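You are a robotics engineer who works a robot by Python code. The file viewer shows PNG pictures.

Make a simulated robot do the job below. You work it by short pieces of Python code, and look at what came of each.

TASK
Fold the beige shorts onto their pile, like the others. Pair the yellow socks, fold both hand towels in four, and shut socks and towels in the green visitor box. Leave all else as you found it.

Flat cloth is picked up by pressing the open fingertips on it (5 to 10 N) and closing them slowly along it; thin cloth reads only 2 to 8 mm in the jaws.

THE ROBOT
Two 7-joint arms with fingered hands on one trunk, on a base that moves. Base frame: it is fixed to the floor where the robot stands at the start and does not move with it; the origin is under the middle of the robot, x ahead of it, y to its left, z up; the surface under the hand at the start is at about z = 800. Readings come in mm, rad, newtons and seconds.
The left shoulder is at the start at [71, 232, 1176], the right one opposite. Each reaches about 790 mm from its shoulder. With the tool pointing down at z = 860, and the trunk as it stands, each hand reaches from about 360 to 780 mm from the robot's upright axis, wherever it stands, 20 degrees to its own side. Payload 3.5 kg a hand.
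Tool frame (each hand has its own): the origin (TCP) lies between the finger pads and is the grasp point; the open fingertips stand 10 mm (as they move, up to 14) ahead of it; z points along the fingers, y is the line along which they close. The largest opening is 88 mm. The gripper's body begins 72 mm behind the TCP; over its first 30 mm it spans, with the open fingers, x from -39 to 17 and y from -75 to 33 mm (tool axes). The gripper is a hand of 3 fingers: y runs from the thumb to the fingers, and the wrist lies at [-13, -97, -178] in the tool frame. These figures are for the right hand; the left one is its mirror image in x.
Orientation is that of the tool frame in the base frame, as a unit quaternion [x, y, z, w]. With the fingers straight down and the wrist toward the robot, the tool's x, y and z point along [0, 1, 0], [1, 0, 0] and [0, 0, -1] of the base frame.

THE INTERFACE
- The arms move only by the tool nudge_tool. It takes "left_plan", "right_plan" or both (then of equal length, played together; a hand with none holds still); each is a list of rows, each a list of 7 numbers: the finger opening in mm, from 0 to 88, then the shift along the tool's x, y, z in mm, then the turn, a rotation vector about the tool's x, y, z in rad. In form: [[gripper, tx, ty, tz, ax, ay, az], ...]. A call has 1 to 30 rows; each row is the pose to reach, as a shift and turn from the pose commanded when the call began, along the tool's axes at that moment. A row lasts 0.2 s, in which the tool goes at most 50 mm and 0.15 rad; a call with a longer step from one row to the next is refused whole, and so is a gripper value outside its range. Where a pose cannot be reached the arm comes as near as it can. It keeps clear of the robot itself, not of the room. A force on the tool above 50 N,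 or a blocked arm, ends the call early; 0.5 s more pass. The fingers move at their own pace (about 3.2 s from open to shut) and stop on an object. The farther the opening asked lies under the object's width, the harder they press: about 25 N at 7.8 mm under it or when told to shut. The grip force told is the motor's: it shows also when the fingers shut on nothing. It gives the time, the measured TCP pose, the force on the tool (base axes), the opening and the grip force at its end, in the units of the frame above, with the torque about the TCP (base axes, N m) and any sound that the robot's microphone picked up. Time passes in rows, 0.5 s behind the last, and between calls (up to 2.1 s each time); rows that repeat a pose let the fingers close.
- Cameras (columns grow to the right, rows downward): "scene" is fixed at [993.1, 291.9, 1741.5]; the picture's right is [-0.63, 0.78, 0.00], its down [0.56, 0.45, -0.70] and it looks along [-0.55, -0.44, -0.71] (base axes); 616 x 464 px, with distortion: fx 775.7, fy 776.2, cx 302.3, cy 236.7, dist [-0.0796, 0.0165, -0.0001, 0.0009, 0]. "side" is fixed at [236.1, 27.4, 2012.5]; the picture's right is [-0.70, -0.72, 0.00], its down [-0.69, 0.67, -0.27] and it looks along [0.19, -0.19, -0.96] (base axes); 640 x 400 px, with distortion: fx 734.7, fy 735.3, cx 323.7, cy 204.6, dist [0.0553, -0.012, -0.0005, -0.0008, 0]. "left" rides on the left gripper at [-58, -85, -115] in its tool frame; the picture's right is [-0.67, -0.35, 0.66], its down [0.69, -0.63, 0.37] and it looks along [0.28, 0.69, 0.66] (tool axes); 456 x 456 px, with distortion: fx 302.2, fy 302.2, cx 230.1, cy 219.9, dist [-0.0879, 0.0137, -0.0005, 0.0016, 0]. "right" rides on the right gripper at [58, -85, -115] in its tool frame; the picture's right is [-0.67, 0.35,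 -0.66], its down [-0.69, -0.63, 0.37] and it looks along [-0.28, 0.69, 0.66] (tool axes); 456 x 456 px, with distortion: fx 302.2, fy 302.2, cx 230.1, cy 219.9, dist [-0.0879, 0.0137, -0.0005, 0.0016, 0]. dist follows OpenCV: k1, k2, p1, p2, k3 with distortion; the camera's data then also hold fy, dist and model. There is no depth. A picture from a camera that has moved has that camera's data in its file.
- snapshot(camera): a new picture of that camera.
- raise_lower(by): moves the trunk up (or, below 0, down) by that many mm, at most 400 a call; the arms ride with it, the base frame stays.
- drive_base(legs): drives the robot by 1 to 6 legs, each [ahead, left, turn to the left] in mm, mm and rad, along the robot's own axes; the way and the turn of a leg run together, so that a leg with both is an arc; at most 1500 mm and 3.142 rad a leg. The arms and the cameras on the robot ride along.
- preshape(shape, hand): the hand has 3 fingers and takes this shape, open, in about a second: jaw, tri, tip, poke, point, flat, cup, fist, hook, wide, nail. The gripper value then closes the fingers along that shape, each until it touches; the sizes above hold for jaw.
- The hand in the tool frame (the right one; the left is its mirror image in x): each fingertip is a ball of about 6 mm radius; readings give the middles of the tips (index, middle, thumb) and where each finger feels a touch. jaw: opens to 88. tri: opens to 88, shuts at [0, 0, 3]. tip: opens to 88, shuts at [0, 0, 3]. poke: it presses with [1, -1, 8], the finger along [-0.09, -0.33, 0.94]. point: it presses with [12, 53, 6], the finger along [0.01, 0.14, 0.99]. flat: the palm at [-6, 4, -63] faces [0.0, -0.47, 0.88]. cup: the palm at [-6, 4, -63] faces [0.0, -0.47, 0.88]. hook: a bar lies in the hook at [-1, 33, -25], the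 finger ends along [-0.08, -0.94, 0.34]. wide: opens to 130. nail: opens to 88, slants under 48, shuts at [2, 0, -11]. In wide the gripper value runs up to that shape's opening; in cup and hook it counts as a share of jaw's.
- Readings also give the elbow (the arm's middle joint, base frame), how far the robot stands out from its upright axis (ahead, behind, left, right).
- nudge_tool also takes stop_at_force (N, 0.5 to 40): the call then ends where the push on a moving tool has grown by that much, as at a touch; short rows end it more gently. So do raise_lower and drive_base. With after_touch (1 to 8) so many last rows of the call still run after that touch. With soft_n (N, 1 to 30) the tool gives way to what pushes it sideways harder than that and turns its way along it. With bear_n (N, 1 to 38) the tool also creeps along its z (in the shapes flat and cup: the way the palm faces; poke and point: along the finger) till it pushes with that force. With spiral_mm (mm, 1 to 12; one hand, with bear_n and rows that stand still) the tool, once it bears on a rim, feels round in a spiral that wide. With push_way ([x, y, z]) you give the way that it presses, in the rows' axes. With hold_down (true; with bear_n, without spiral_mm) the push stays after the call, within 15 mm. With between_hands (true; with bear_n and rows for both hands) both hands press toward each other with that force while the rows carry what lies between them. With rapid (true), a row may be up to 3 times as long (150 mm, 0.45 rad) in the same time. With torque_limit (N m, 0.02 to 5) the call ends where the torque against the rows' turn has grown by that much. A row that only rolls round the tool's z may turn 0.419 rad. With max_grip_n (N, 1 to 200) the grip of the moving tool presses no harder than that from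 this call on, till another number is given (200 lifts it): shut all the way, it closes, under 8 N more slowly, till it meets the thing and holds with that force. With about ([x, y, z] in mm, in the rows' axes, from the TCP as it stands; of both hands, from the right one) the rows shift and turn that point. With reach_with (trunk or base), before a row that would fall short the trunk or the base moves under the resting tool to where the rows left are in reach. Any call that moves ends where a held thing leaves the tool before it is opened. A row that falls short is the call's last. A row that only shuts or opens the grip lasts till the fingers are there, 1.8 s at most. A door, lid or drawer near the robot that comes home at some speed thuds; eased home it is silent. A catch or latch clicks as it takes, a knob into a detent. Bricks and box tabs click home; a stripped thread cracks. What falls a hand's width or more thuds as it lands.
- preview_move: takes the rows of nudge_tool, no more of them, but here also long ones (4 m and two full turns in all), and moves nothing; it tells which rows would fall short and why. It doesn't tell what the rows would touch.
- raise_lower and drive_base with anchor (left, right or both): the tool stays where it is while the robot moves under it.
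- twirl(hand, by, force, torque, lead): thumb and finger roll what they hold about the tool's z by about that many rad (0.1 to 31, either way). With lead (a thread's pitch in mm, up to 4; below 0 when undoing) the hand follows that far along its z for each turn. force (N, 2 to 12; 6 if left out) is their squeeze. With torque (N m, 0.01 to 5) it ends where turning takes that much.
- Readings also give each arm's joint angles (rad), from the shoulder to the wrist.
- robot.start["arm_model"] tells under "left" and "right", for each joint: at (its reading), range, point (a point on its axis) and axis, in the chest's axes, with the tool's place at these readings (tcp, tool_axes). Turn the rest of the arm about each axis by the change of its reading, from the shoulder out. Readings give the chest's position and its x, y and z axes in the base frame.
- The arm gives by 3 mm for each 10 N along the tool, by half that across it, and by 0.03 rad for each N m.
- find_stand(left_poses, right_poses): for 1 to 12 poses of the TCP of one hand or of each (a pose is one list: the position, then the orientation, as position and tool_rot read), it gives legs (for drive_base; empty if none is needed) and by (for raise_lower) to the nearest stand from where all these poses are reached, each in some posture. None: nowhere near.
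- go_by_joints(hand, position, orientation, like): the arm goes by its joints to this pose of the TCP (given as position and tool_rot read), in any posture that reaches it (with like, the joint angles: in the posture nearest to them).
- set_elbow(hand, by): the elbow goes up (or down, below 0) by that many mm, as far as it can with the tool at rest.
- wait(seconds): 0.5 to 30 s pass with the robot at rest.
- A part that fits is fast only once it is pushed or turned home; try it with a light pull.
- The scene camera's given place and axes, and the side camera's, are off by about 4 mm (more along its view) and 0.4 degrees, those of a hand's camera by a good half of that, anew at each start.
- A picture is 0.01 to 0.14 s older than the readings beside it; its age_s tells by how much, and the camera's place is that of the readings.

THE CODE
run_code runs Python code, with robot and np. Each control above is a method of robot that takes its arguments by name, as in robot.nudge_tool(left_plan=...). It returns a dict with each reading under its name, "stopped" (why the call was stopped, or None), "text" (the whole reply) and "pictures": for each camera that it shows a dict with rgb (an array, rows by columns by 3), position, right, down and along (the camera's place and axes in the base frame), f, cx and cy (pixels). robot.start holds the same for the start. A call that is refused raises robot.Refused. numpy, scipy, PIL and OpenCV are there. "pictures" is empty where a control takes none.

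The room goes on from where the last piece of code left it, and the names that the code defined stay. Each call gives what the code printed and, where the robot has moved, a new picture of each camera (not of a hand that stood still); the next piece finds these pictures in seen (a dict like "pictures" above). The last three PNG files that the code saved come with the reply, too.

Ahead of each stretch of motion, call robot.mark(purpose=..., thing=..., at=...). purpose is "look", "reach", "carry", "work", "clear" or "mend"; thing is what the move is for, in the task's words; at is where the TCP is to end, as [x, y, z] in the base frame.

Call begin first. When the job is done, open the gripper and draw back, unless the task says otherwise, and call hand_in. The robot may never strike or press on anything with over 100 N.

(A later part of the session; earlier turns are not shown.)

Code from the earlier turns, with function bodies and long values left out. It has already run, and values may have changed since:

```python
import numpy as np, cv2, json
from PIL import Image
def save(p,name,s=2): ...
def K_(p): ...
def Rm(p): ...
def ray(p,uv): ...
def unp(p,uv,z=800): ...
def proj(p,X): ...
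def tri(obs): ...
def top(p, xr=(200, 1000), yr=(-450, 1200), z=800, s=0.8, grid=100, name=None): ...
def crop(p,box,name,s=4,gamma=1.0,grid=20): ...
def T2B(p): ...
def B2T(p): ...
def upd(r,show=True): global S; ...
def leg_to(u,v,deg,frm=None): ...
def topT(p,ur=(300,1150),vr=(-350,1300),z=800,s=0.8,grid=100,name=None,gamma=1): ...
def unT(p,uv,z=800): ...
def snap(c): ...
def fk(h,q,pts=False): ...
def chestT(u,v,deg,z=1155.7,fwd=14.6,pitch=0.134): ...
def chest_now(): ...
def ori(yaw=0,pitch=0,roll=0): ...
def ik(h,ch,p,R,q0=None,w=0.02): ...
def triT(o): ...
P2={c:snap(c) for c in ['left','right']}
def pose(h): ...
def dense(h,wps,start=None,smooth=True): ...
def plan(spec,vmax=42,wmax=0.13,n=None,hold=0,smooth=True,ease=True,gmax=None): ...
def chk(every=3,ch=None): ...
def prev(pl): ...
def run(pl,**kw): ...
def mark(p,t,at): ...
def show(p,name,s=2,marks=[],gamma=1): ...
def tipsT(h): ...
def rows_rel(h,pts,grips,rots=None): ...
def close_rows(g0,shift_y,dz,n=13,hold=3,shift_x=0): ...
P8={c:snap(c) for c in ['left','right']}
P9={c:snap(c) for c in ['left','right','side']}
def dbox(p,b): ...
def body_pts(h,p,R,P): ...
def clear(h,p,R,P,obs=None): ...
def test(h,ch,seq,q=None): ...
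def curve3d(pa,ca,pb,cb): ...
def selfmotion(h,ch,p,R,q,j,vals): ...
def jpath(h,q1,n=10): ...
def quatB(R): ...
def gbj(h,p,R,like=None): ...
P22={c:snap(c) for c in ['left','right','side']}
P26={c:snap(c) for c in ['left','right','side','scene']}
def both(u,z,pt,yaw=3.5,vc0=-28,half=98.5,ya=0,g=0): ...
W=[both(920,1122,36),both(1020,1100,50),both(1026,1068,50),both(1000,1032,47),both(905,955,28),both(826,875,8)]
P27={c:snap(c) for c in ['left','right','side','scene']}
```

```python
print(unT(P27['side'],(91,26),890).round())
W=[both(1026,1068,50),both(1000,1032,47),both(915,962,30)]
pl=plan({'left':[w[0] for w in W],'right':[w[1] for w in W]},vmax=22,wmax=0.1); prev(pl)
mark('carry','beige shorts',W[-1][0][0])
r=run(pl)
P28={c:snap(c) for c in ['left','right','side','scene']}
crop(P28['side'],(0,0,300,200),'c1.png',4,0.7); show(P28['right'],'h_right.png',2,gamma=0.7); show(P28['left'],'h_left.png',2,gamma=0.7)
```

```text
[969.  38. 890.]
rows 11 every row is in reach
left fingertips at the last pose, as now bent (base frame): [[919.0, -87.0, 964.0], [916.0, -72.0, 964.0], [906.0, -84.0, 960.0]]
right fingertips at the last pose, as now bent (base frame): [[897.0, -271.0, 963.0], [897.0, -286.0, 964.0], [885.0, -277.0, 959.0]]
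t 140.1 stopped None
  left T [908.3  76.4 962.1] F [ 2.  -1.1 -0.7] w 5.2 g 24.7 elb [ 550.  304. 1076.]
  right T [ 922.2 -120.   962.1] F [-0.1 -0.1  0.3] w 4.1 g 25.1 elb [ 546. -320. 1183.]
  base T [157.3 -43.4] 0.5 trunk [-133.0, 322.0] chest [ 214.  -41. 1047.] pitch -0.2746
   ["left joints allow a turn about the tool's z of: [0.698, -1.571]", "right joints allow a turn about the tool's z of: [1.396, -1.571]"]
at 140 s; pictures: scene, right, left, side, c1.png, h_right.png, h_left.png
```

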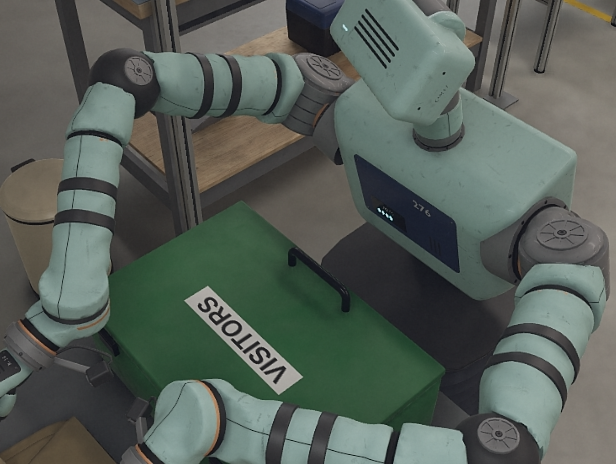

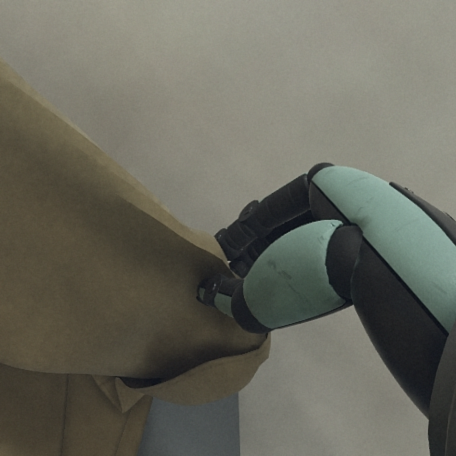

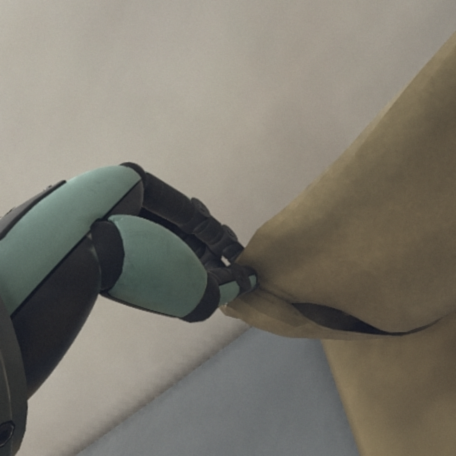

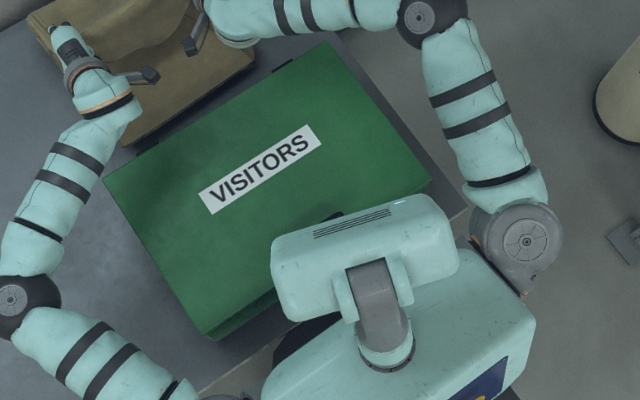

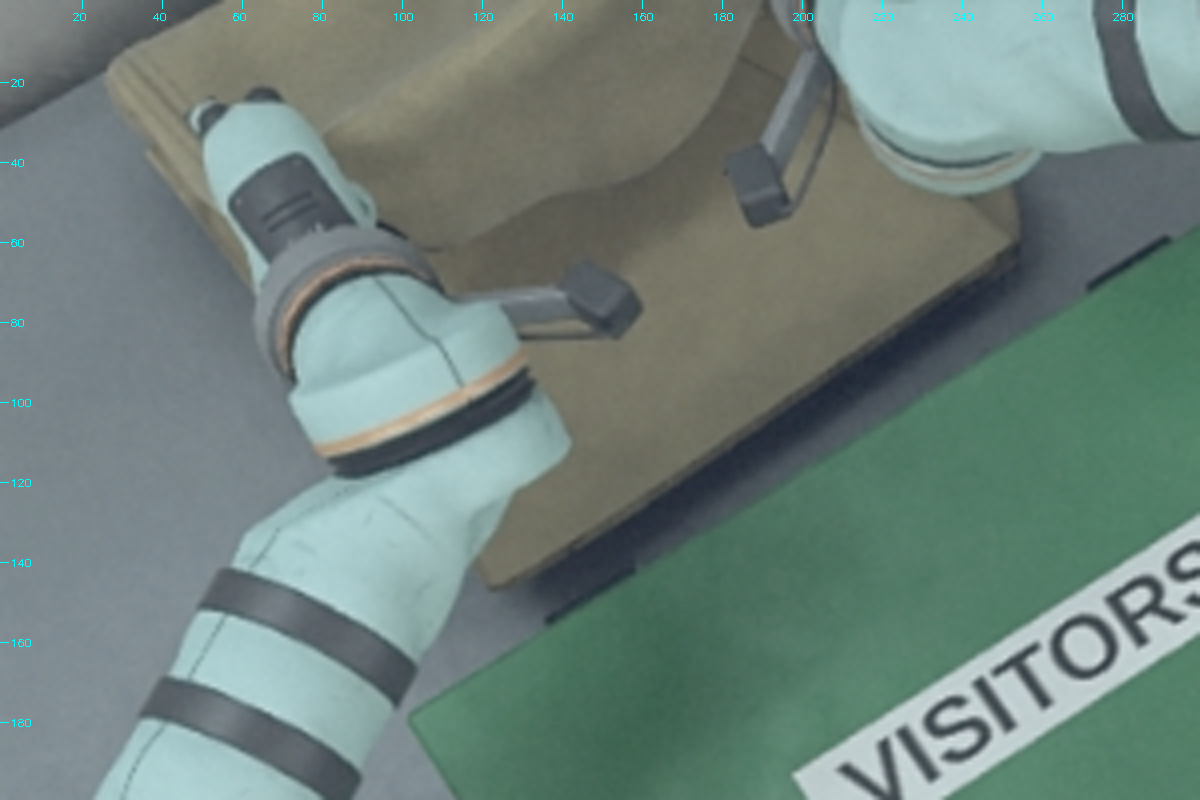

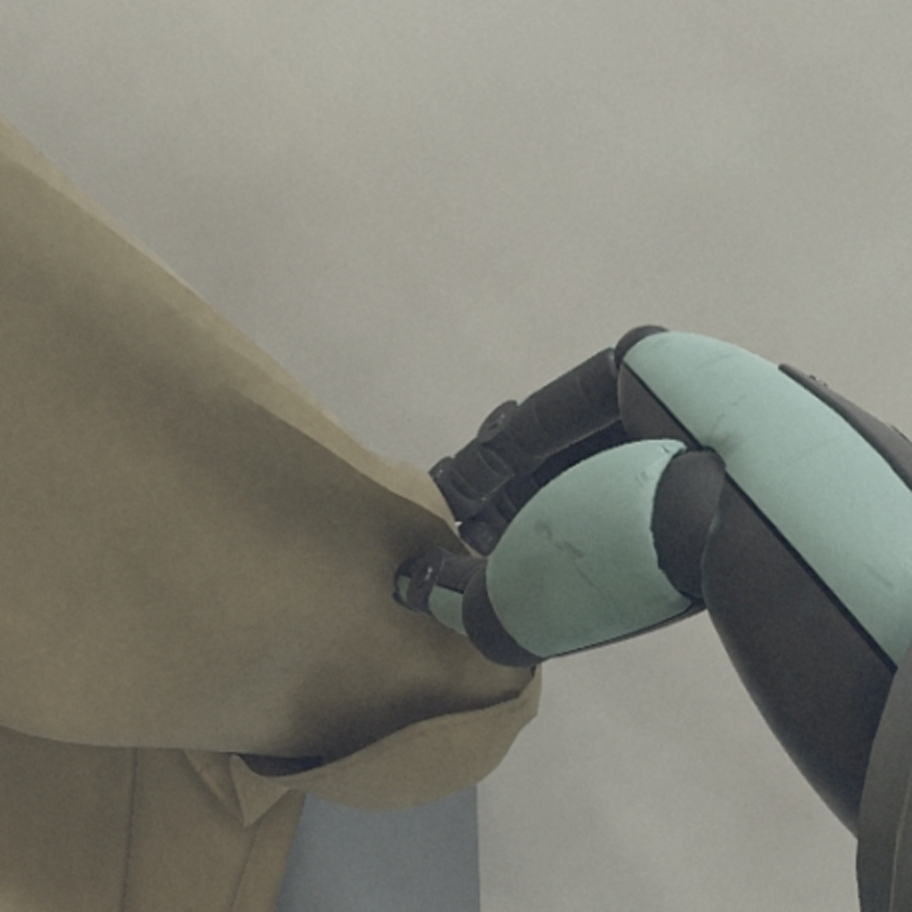

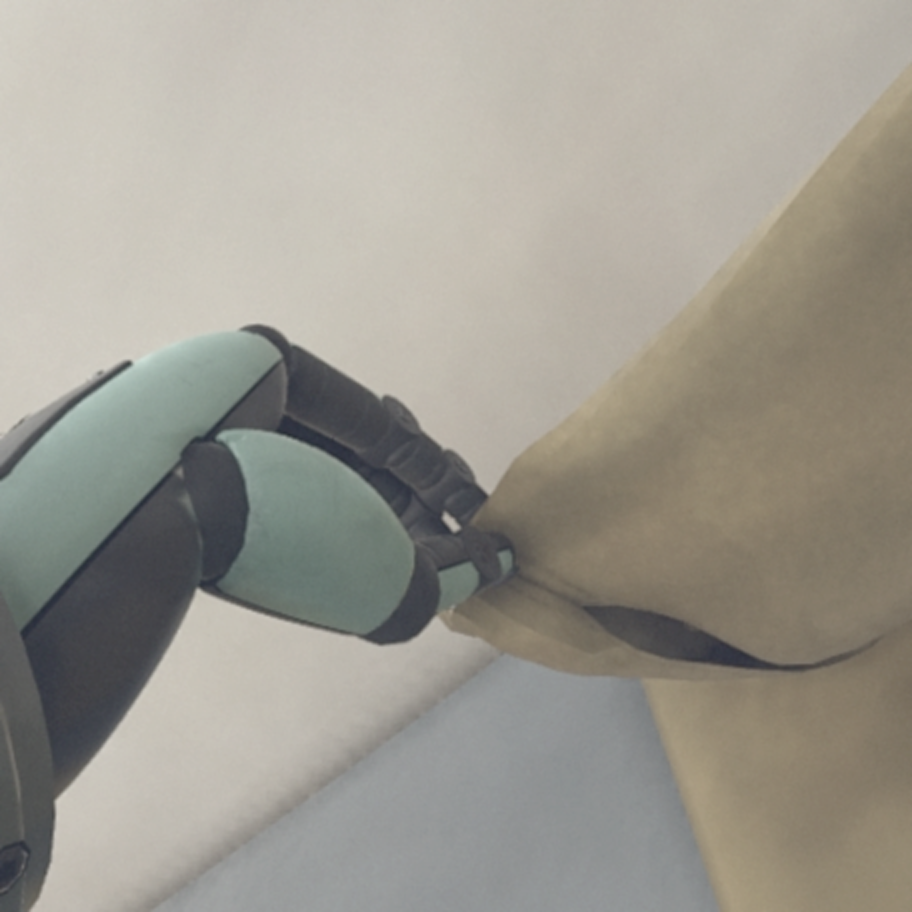

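```python
print(unT(P28['side'],(27,19),852).round())
W=[both(855,915,16),both(816,872,6)]
test('left',chest_now(),[w[0][:2] for w in W]);test('right',chest_now(),[w[1][:2] for w in W])
pl=plan({'left':[w[0] for w in W],'right':[w[1] for w in W]},vmax=22,wmax=0.1); prev(pl)
mark('carry','beige shorts',W[-1][0][0])
r=run(pl)
P29={c:snap(c) for c in ['left','right','side','scene']}
topT(P29['side'],name='t_side.png',ur=(650,1150),vr=(-300,250),s=2,z=850,grid=50,gamma=0.75); show(P29['right'],'h_right.png',2,gamma=0.7); show(P29['left'],'h_left.png',2,gamma=0.7)
```

```text
[1067.  121.  852.]
left [np.float64(848.9754819151773), np.float64(72.51836646496598), 915] err 0.0 0.0 [ 1.75  0.88 -1.33  1.6   1.15 -1.42  1.76] el [ 548.  316. 1074.] wr [ 706.   76. 1059.] {'box': (52, 'hand9')}
left [np.float64(809.9754819151773), np.float64(70.1330242790971), 872] err 0.0 0.0 [ 1.73  0.89 -1.36  1.66  1.31 -1.47  1.78] el [ 547.  321. 1066.] wr [ 694.   76. 1039.] {'box': (21, 'hand9')}
right [np.float64(861.0245180848227), np.float64(-124.48163353503402), 915] err 0.0 0.0 [ 2.27  0.78 -2.12  1.54 -2.36  0.81 -1.69] el [ 543. -330. 1191.] wr [ 720. -146. 1059.] {'box': (54, 'hand9')}
right [np.float64(822.0245180848227), np.float64(-126.8669757209029), 872] err 0.0 0.0 [ 2.25  0.79 -2.13  1.6  -2.19  0.82 -1.79] el [ 545. -333. 1185.] wr [ 708. -147. 1039.] {'box': (22, 'hand9')}
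rows 9 every row is in reach
left fingertips at the last pose, as now bent (base frame): [[821.0, -75.0, 870.0], [818.0, -61.0, 870.0], [807.0, -72.0, 870.0]]
right fingertips at the last pose, as now bent (base frame): [[797.0, -261.0, 870.0], [797.0, -276.0, 870.0], [783.0, -266.0, 871.0]]
t 142.5 stopped None
  left T [809.8  69.5 872.1] F [1.9 0.2 0. ] w 5.2 g 24.8 elb [ 543.  320. 1071.]
  right T [ 821.3 -127.   872.5] F [ 1.6 -1.   2.2] w 1.7 g 25.4 elb [ 539. -330. 1193.]
  base T [157.3 -43.4] 0.5 trunk [-133.0, 322.0] chest [ 214.  -41. 1047.] pitch -0.2743
   ["left joints allow a turn about the tool's z of: [2.269, -1.571]", "right joints allow a turn about the tool's z of: [1.745, -0.524]"]
at 142 s; pictures: scene, right, left, side, t_side.png, h_right.png, h_left.png
```

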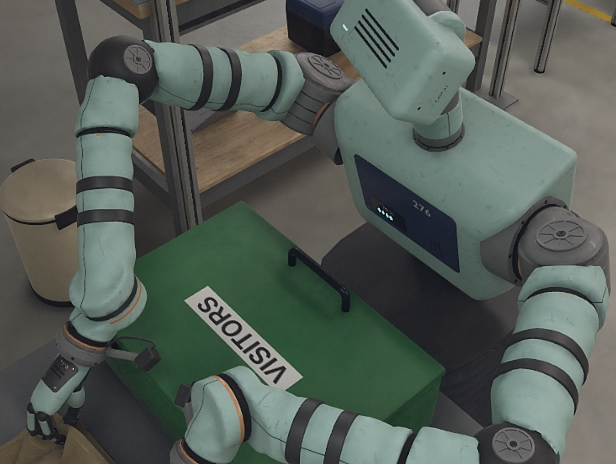

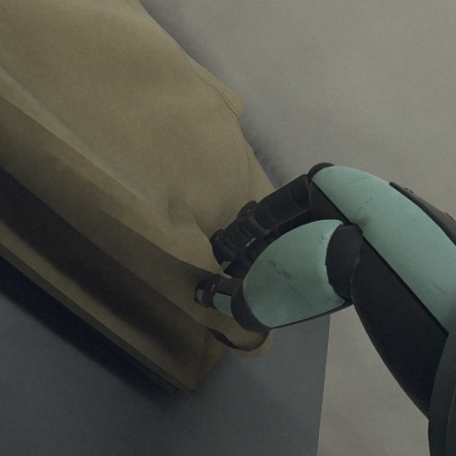

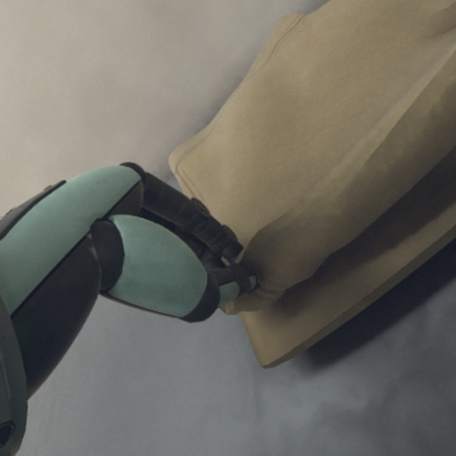

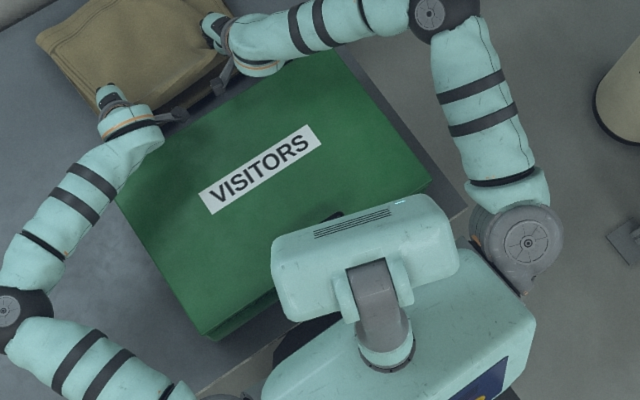

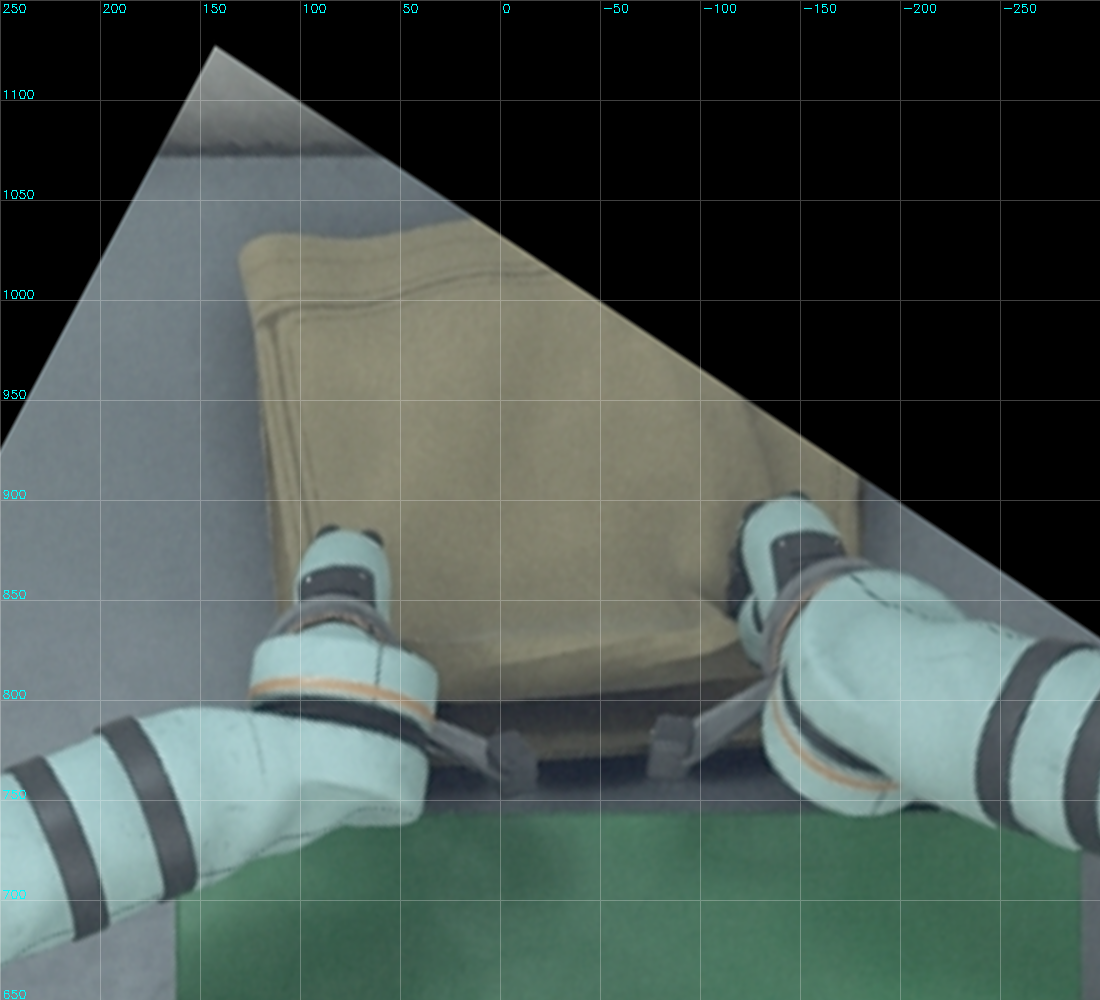

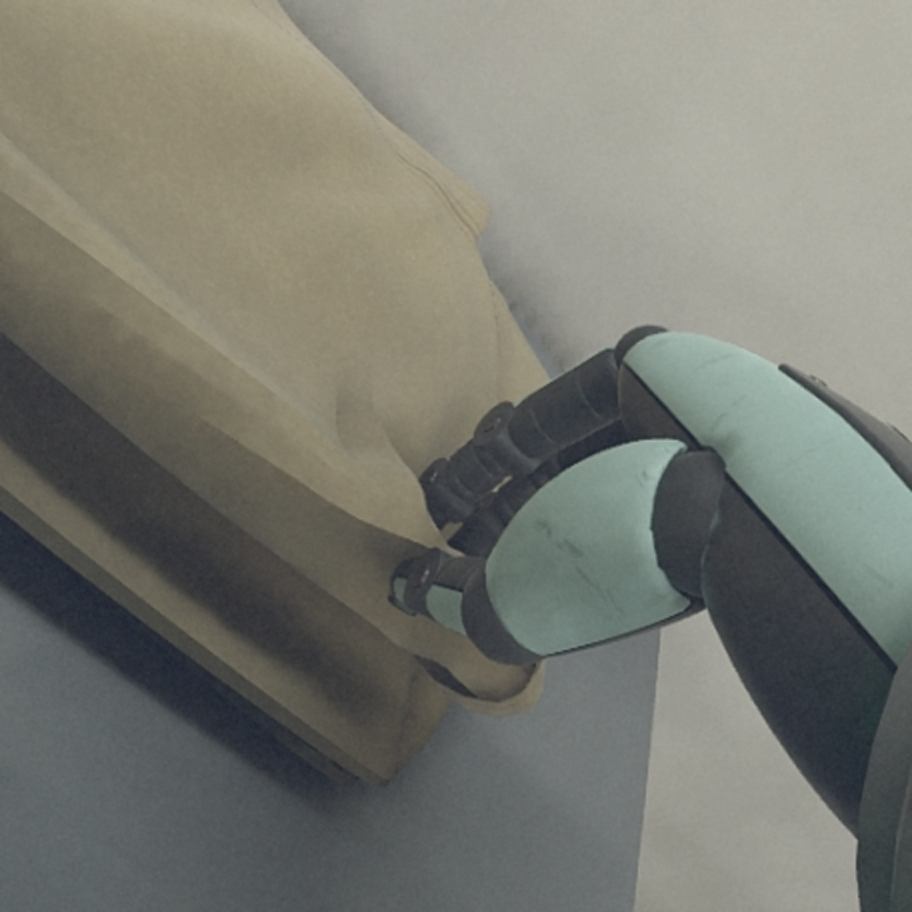

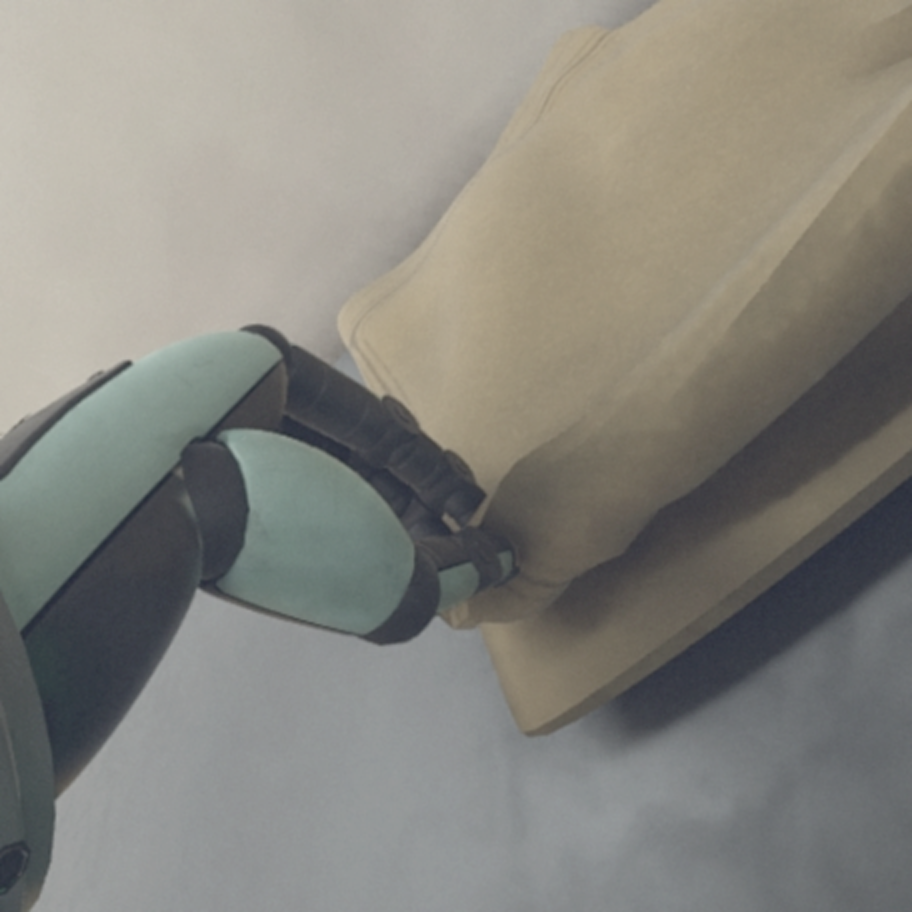

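```python
W=[both(804,874,6,g=30),both(798,890,6,g=44),both(770,1010,0,g=60)]
pl=plan({'left':[w[0] for w in W],'right':[w[1] for w in W]},vmax=36,wmax=0.1,gmax=5.5); prev(pl)
test('left',chest_now(),[w[0][:2] for w in W])
mark('clear','beige shorts',W[-1][0][0])
r=run(pl)
P30={c:snap(c) for c in ['left','right','side','scene']}
a=[topT(P30[c],ur=(700,1150),vr=(-280,200),s=1.3,z=850,grid=50,gamma=0.75) for c in ['side','left','right']]
Image.fromarray(np.hstack(a)).save('t_side.png'); show(P30['right'],'h_right.png',2,gamma=0.7); show(P30['left'],'h_left.png',2,gamma=0.7)
```

```text
rows 14 every row is in reach
left fingertips at the last pose, as now bent (base frame): [[774.0, -69.0, 1006.0], [772.0, -56.0, 1007.0], [761.0, -67.0, 1008.0]]
right fingertips at the last pose, as now bent (base frame): [[750.0, -255.0, 1007.0], [750.0, -271.0, 1007.0], [737.0, -262.0, 1008.0]]
left [np.float64(797.9754819151773), np.float64(69.39907283729129), 874] err 0.0 0.0 [ 1.74  0.91 -1.37  1.72  1.31 -1.49  1.82] el [ 544.  325. 1070.] wr [ 682.   75. 1041.] {'box': (21, 'hand5')}
left [np.float64(791.9754819151773), np.float64(69.03209711638837), 890] err 0.0 0.0 [ 1.76  0.93 -1.36  1.74  1.36 -1.53  1.84] el [ 542.  328. 1080.] wr [ 676.   75. 1057.] {'box': (18, 'hand5')}
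left [np.float64(763.9754819151773), np.float64(67.31954375217481), 1010] err 0.0 0.0 [ 2.01  0.98 -1.29  1.69  1.81 -1.74  1.77] el [ 529.  323. 1150.] wr [ 666.   74. 1188.] {}
t 145.8 stopped None
  left T [ 764.1   67.8 1009.3] F [ 0.   0.  -1.3] w 60.4 g 0.0 elb [ 525.  324. 1151.]
  right T [ 775.9 -130.2 1010. ] F [-0.9  0.7  0.4] w 59.4 g 0.1 elb [ 485. -355. 1262.]
  base T [157.3 -43.4] 0.5 trunk [-133.0, 322.0] chest [ 213.  -41. 1047.] pitch -0.274
   ["left joints allow a turn about the tool's z of: [2.094, -1.396]", "right joints allow a turn about the tool's z of: [1.745, -0.524]"]
at 146 s; pictures: scene, right, left, side, t_side.png, h_right.png, h_left.png
```

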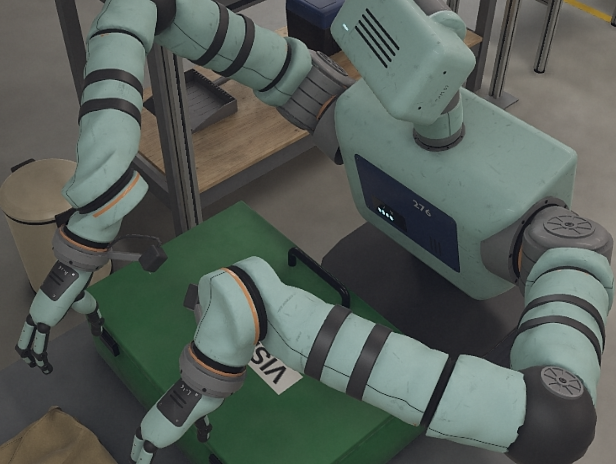

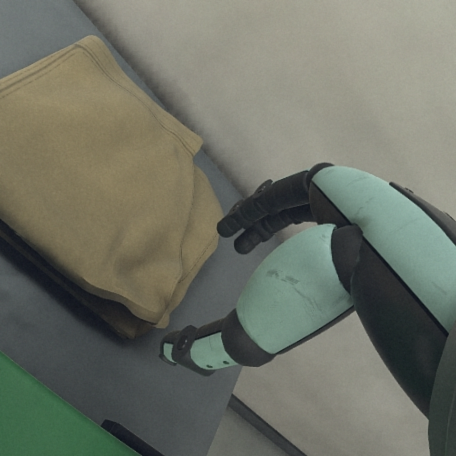

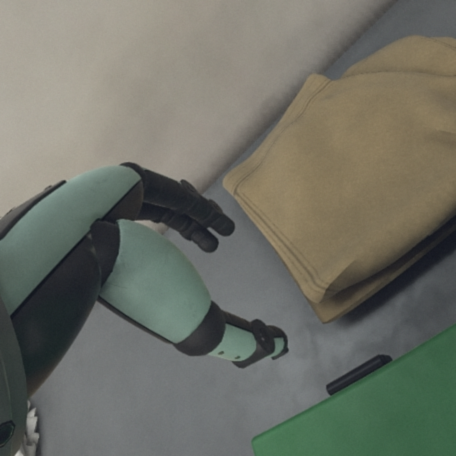

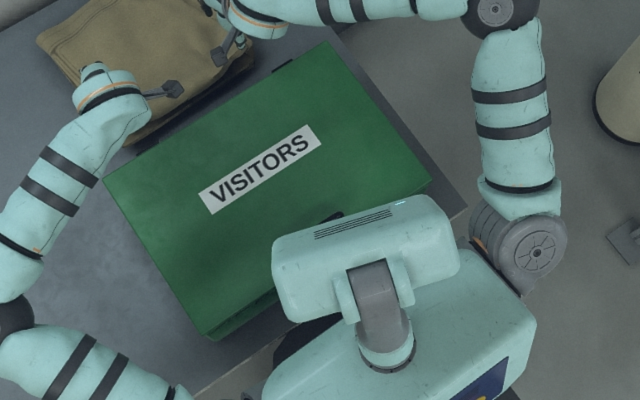

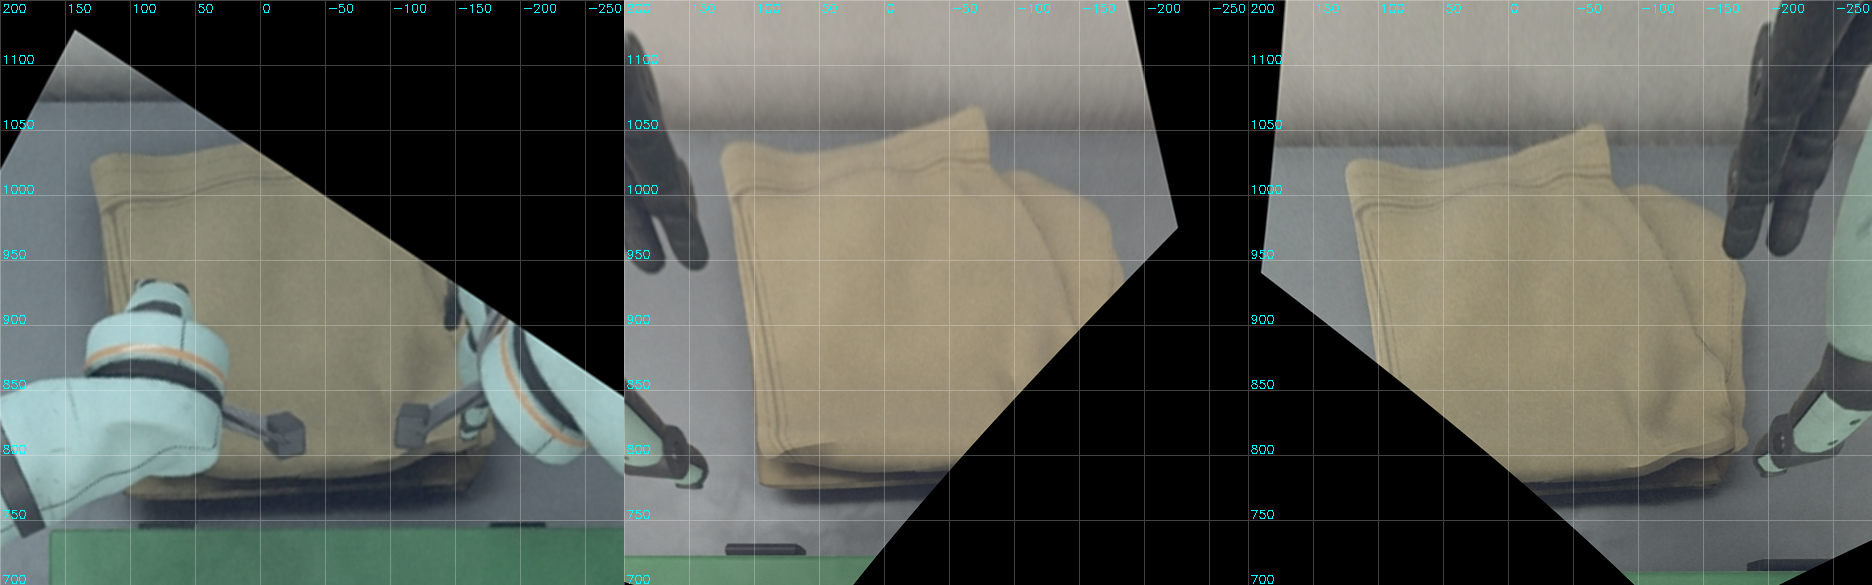

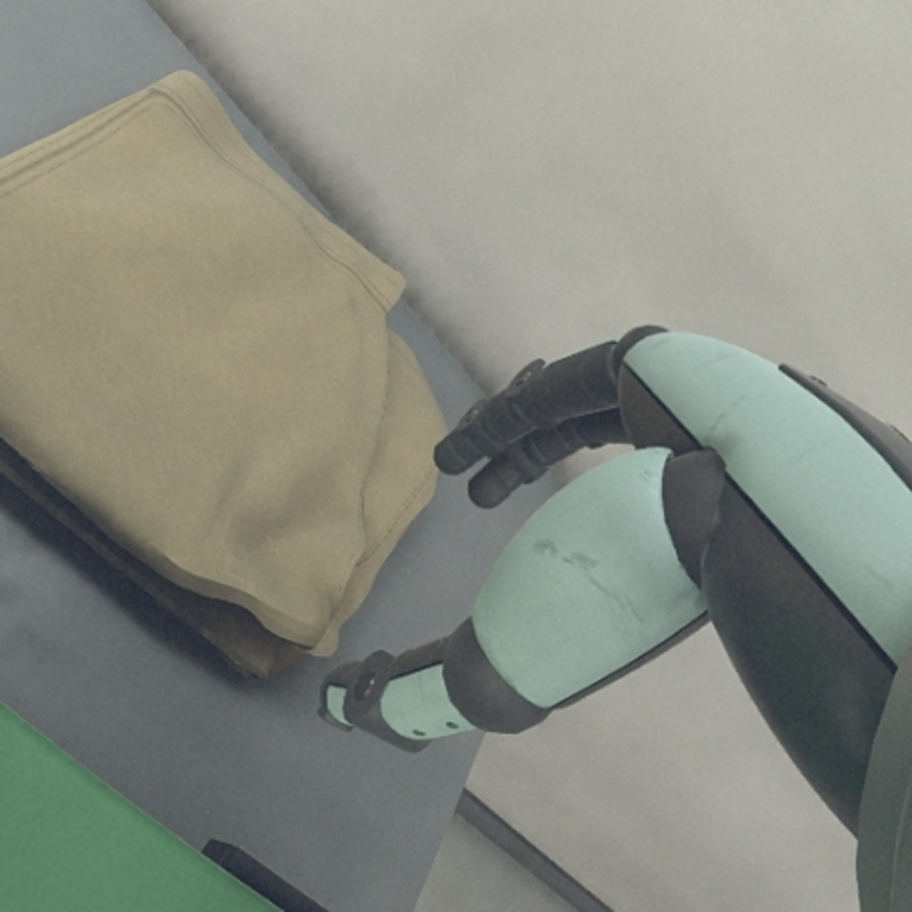

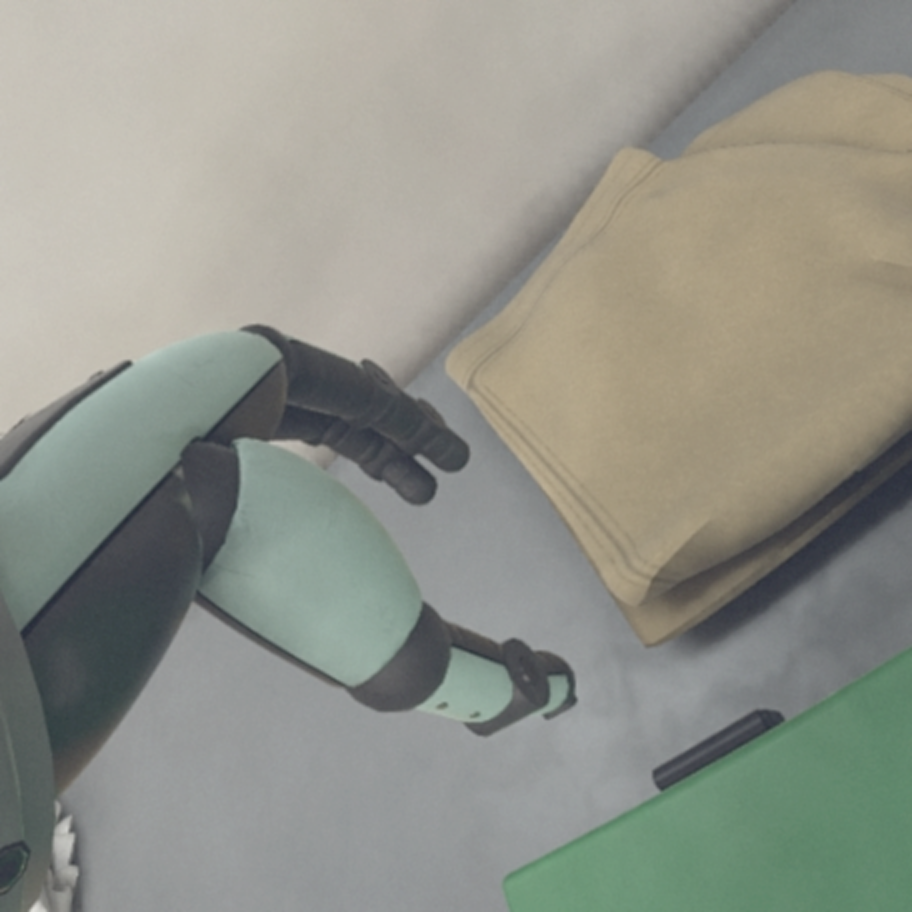

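```python
l,r_,s_=P30['left'],P30['right'],P30['side']
print('waist R',triT([(l,(314,74)),(r_,(203,142))]))
print('waist R2',triT([(l,(331,81)),(r_,(194,156))]))
print('seam junction',triT([(l,(235,193)),(r_,(77,45)),(s_,(51,50))]))
print('pile corner',triT([(l,(325,322)),(s_,(123,146))]))
crop(P30['scene'],(0,380,160,464),'c2.png',6,0.7)
crop(P30['right'],(0,150,240,360),'c1.png',4,0.55)
crop(P30['left'],(220,130,456,340),'c3.png',4,0.7)
```

```text
waist R (array([1050.4,  -73.3,  854.8]), [2.8, 2.8])
waist R2 (array([1021.9,  -79.7,  848.4]), [2.8, 2.8])
seam junction (array([991.7, 115.5, 849.9]), [3.6, 4.1, 1.3])
pile corner (array([789.4, 104.5, 814.1]), [0.9, 0.9])
at 146 s; pictures: c2.png, c1.png, c3.png
```

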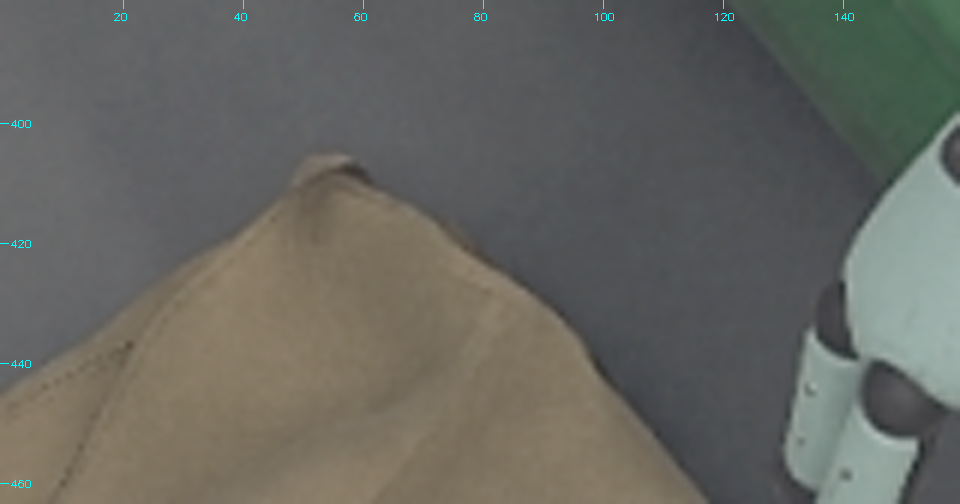

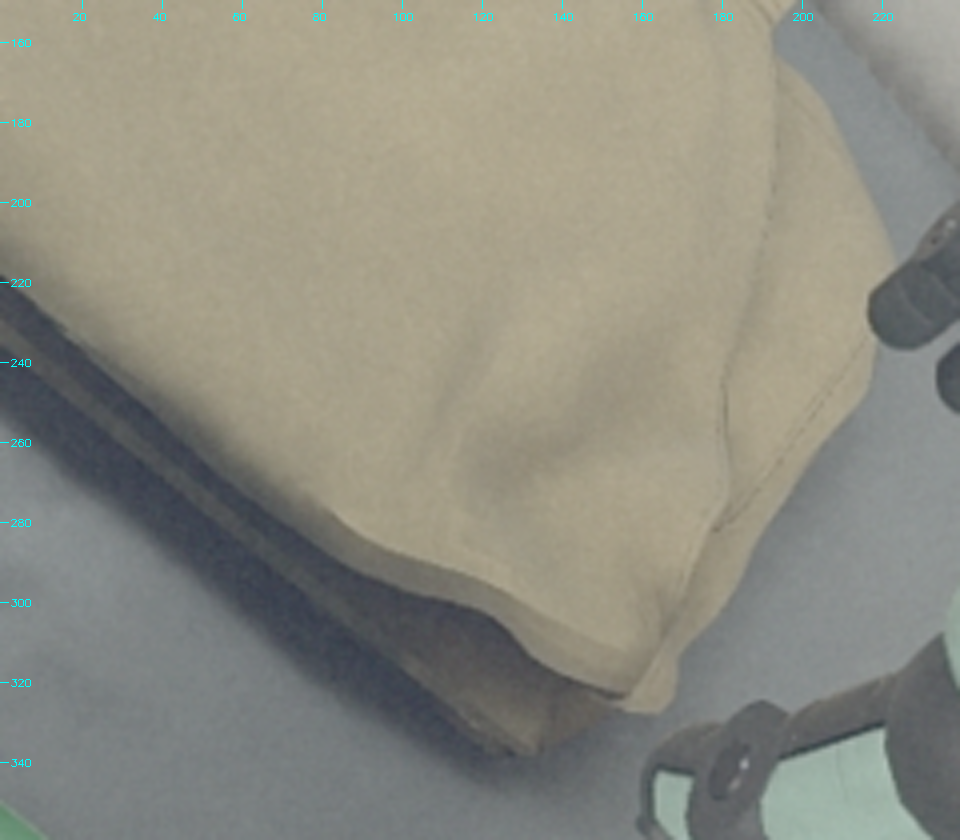

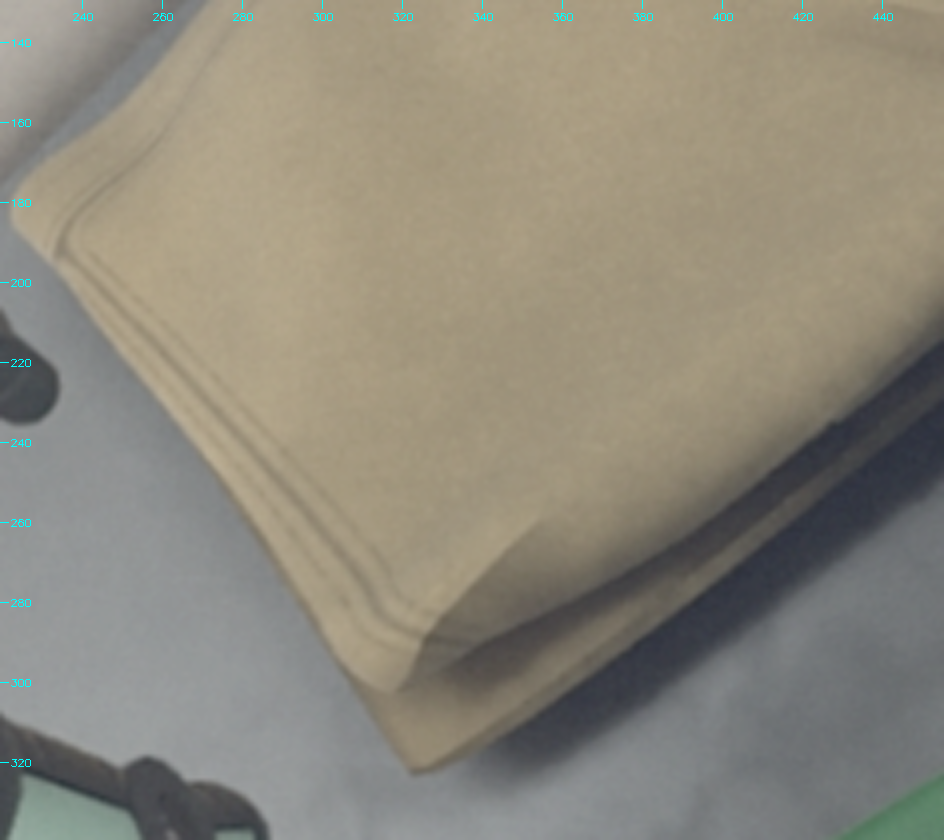

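```python
sc0,sd0=P9 and robot.start['pictures']['scene'],P9['side']
crop(sc0,(70,280,140,380),'c1.png',8,0.7,10); crop(P2['right'] if False else P22['right'],(200,320,456,456),'c2.png',4,0.7)
crop(sc0,(270,230,460,440),'c3.png',5,0.7)
print('hinge R outer',triT([(sc0,(98.5,326)),(sd0,(292,60))]),'inner',triT([(sc0,(115,345)),(sd0,(272,72))]))
print('hinge L',triT([(P30['left'],(328,388)),(sd0,(136,155.5))]),triT([(P30['left'],(388,357)),(sd0,(159,142.5))]))
print('hinge L from P8',triT([(P8['left'],(286,22)),(P30['left'],(328,390)),(sd0,(136.5,156))]))
for n,o in {'FR':[(sc0,(241.5,201)),(sd0,(432,180.5))],'BR':[(sc0,(79,294)),(sd0,(326.5,41))],'FL':[(sc0,(445,370.5)),(sd0,(202,334.5))],'BL':[(P30['left'],(252,440)),(sd0,(102.5,179))],
 'hL':[(sc0,(345,291)),(sd0,(278,254))],'hR':[(sc0,(293,250)),(sd0,(340,214))],'hLf':[(sc0,(345,309)),(sd0,(279,260))],'hRf':[(sc0,(292,264)),(sd0,(340,219))]}.items(): print(n,triT(o))
```

```text
hinge R outer (array([ 710.7, -199.7,  927.6]), [0.5, 0.5]) inner (array([ 710.9, -160.6,  926.1]), [0.7, 0.7])
hinge L (array([717.6,  92.7, 913.4]), [0.8, 0.8]) (array([718. ,  50.6, 906.3]), [0.7, 0.7])
hinge L from P8 (array([714.9,  91. , 921.9]), [1.9, 1.2, 2.8])
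FR (array([ 417.5, -264. ,  930.1]), [0.4, 0.4])
BR (array([ 703.9, -262.4,  933.3]), [0.6, 0.6])
FL (array([418.2, 152.1, 926.7]), [0.3, 0.3])
BL (array([708.4, 154.6, 926.9]), [2.0, 2.0])
hL (array([447.3,  -2.5, 968.5]), [0.8, 0.8])
hR (array([ 446.4, -110.3,  961.9]), [1.1, 1.1])
hLf (array([446.5,  -1.2, 931.9]), [0.9, 0.9])
hRf (array([ 446.6, -111.5,  931.9]), [0.3, 0.3])
at 146 s; pictures: c1.png, c2.png, c3.png
```

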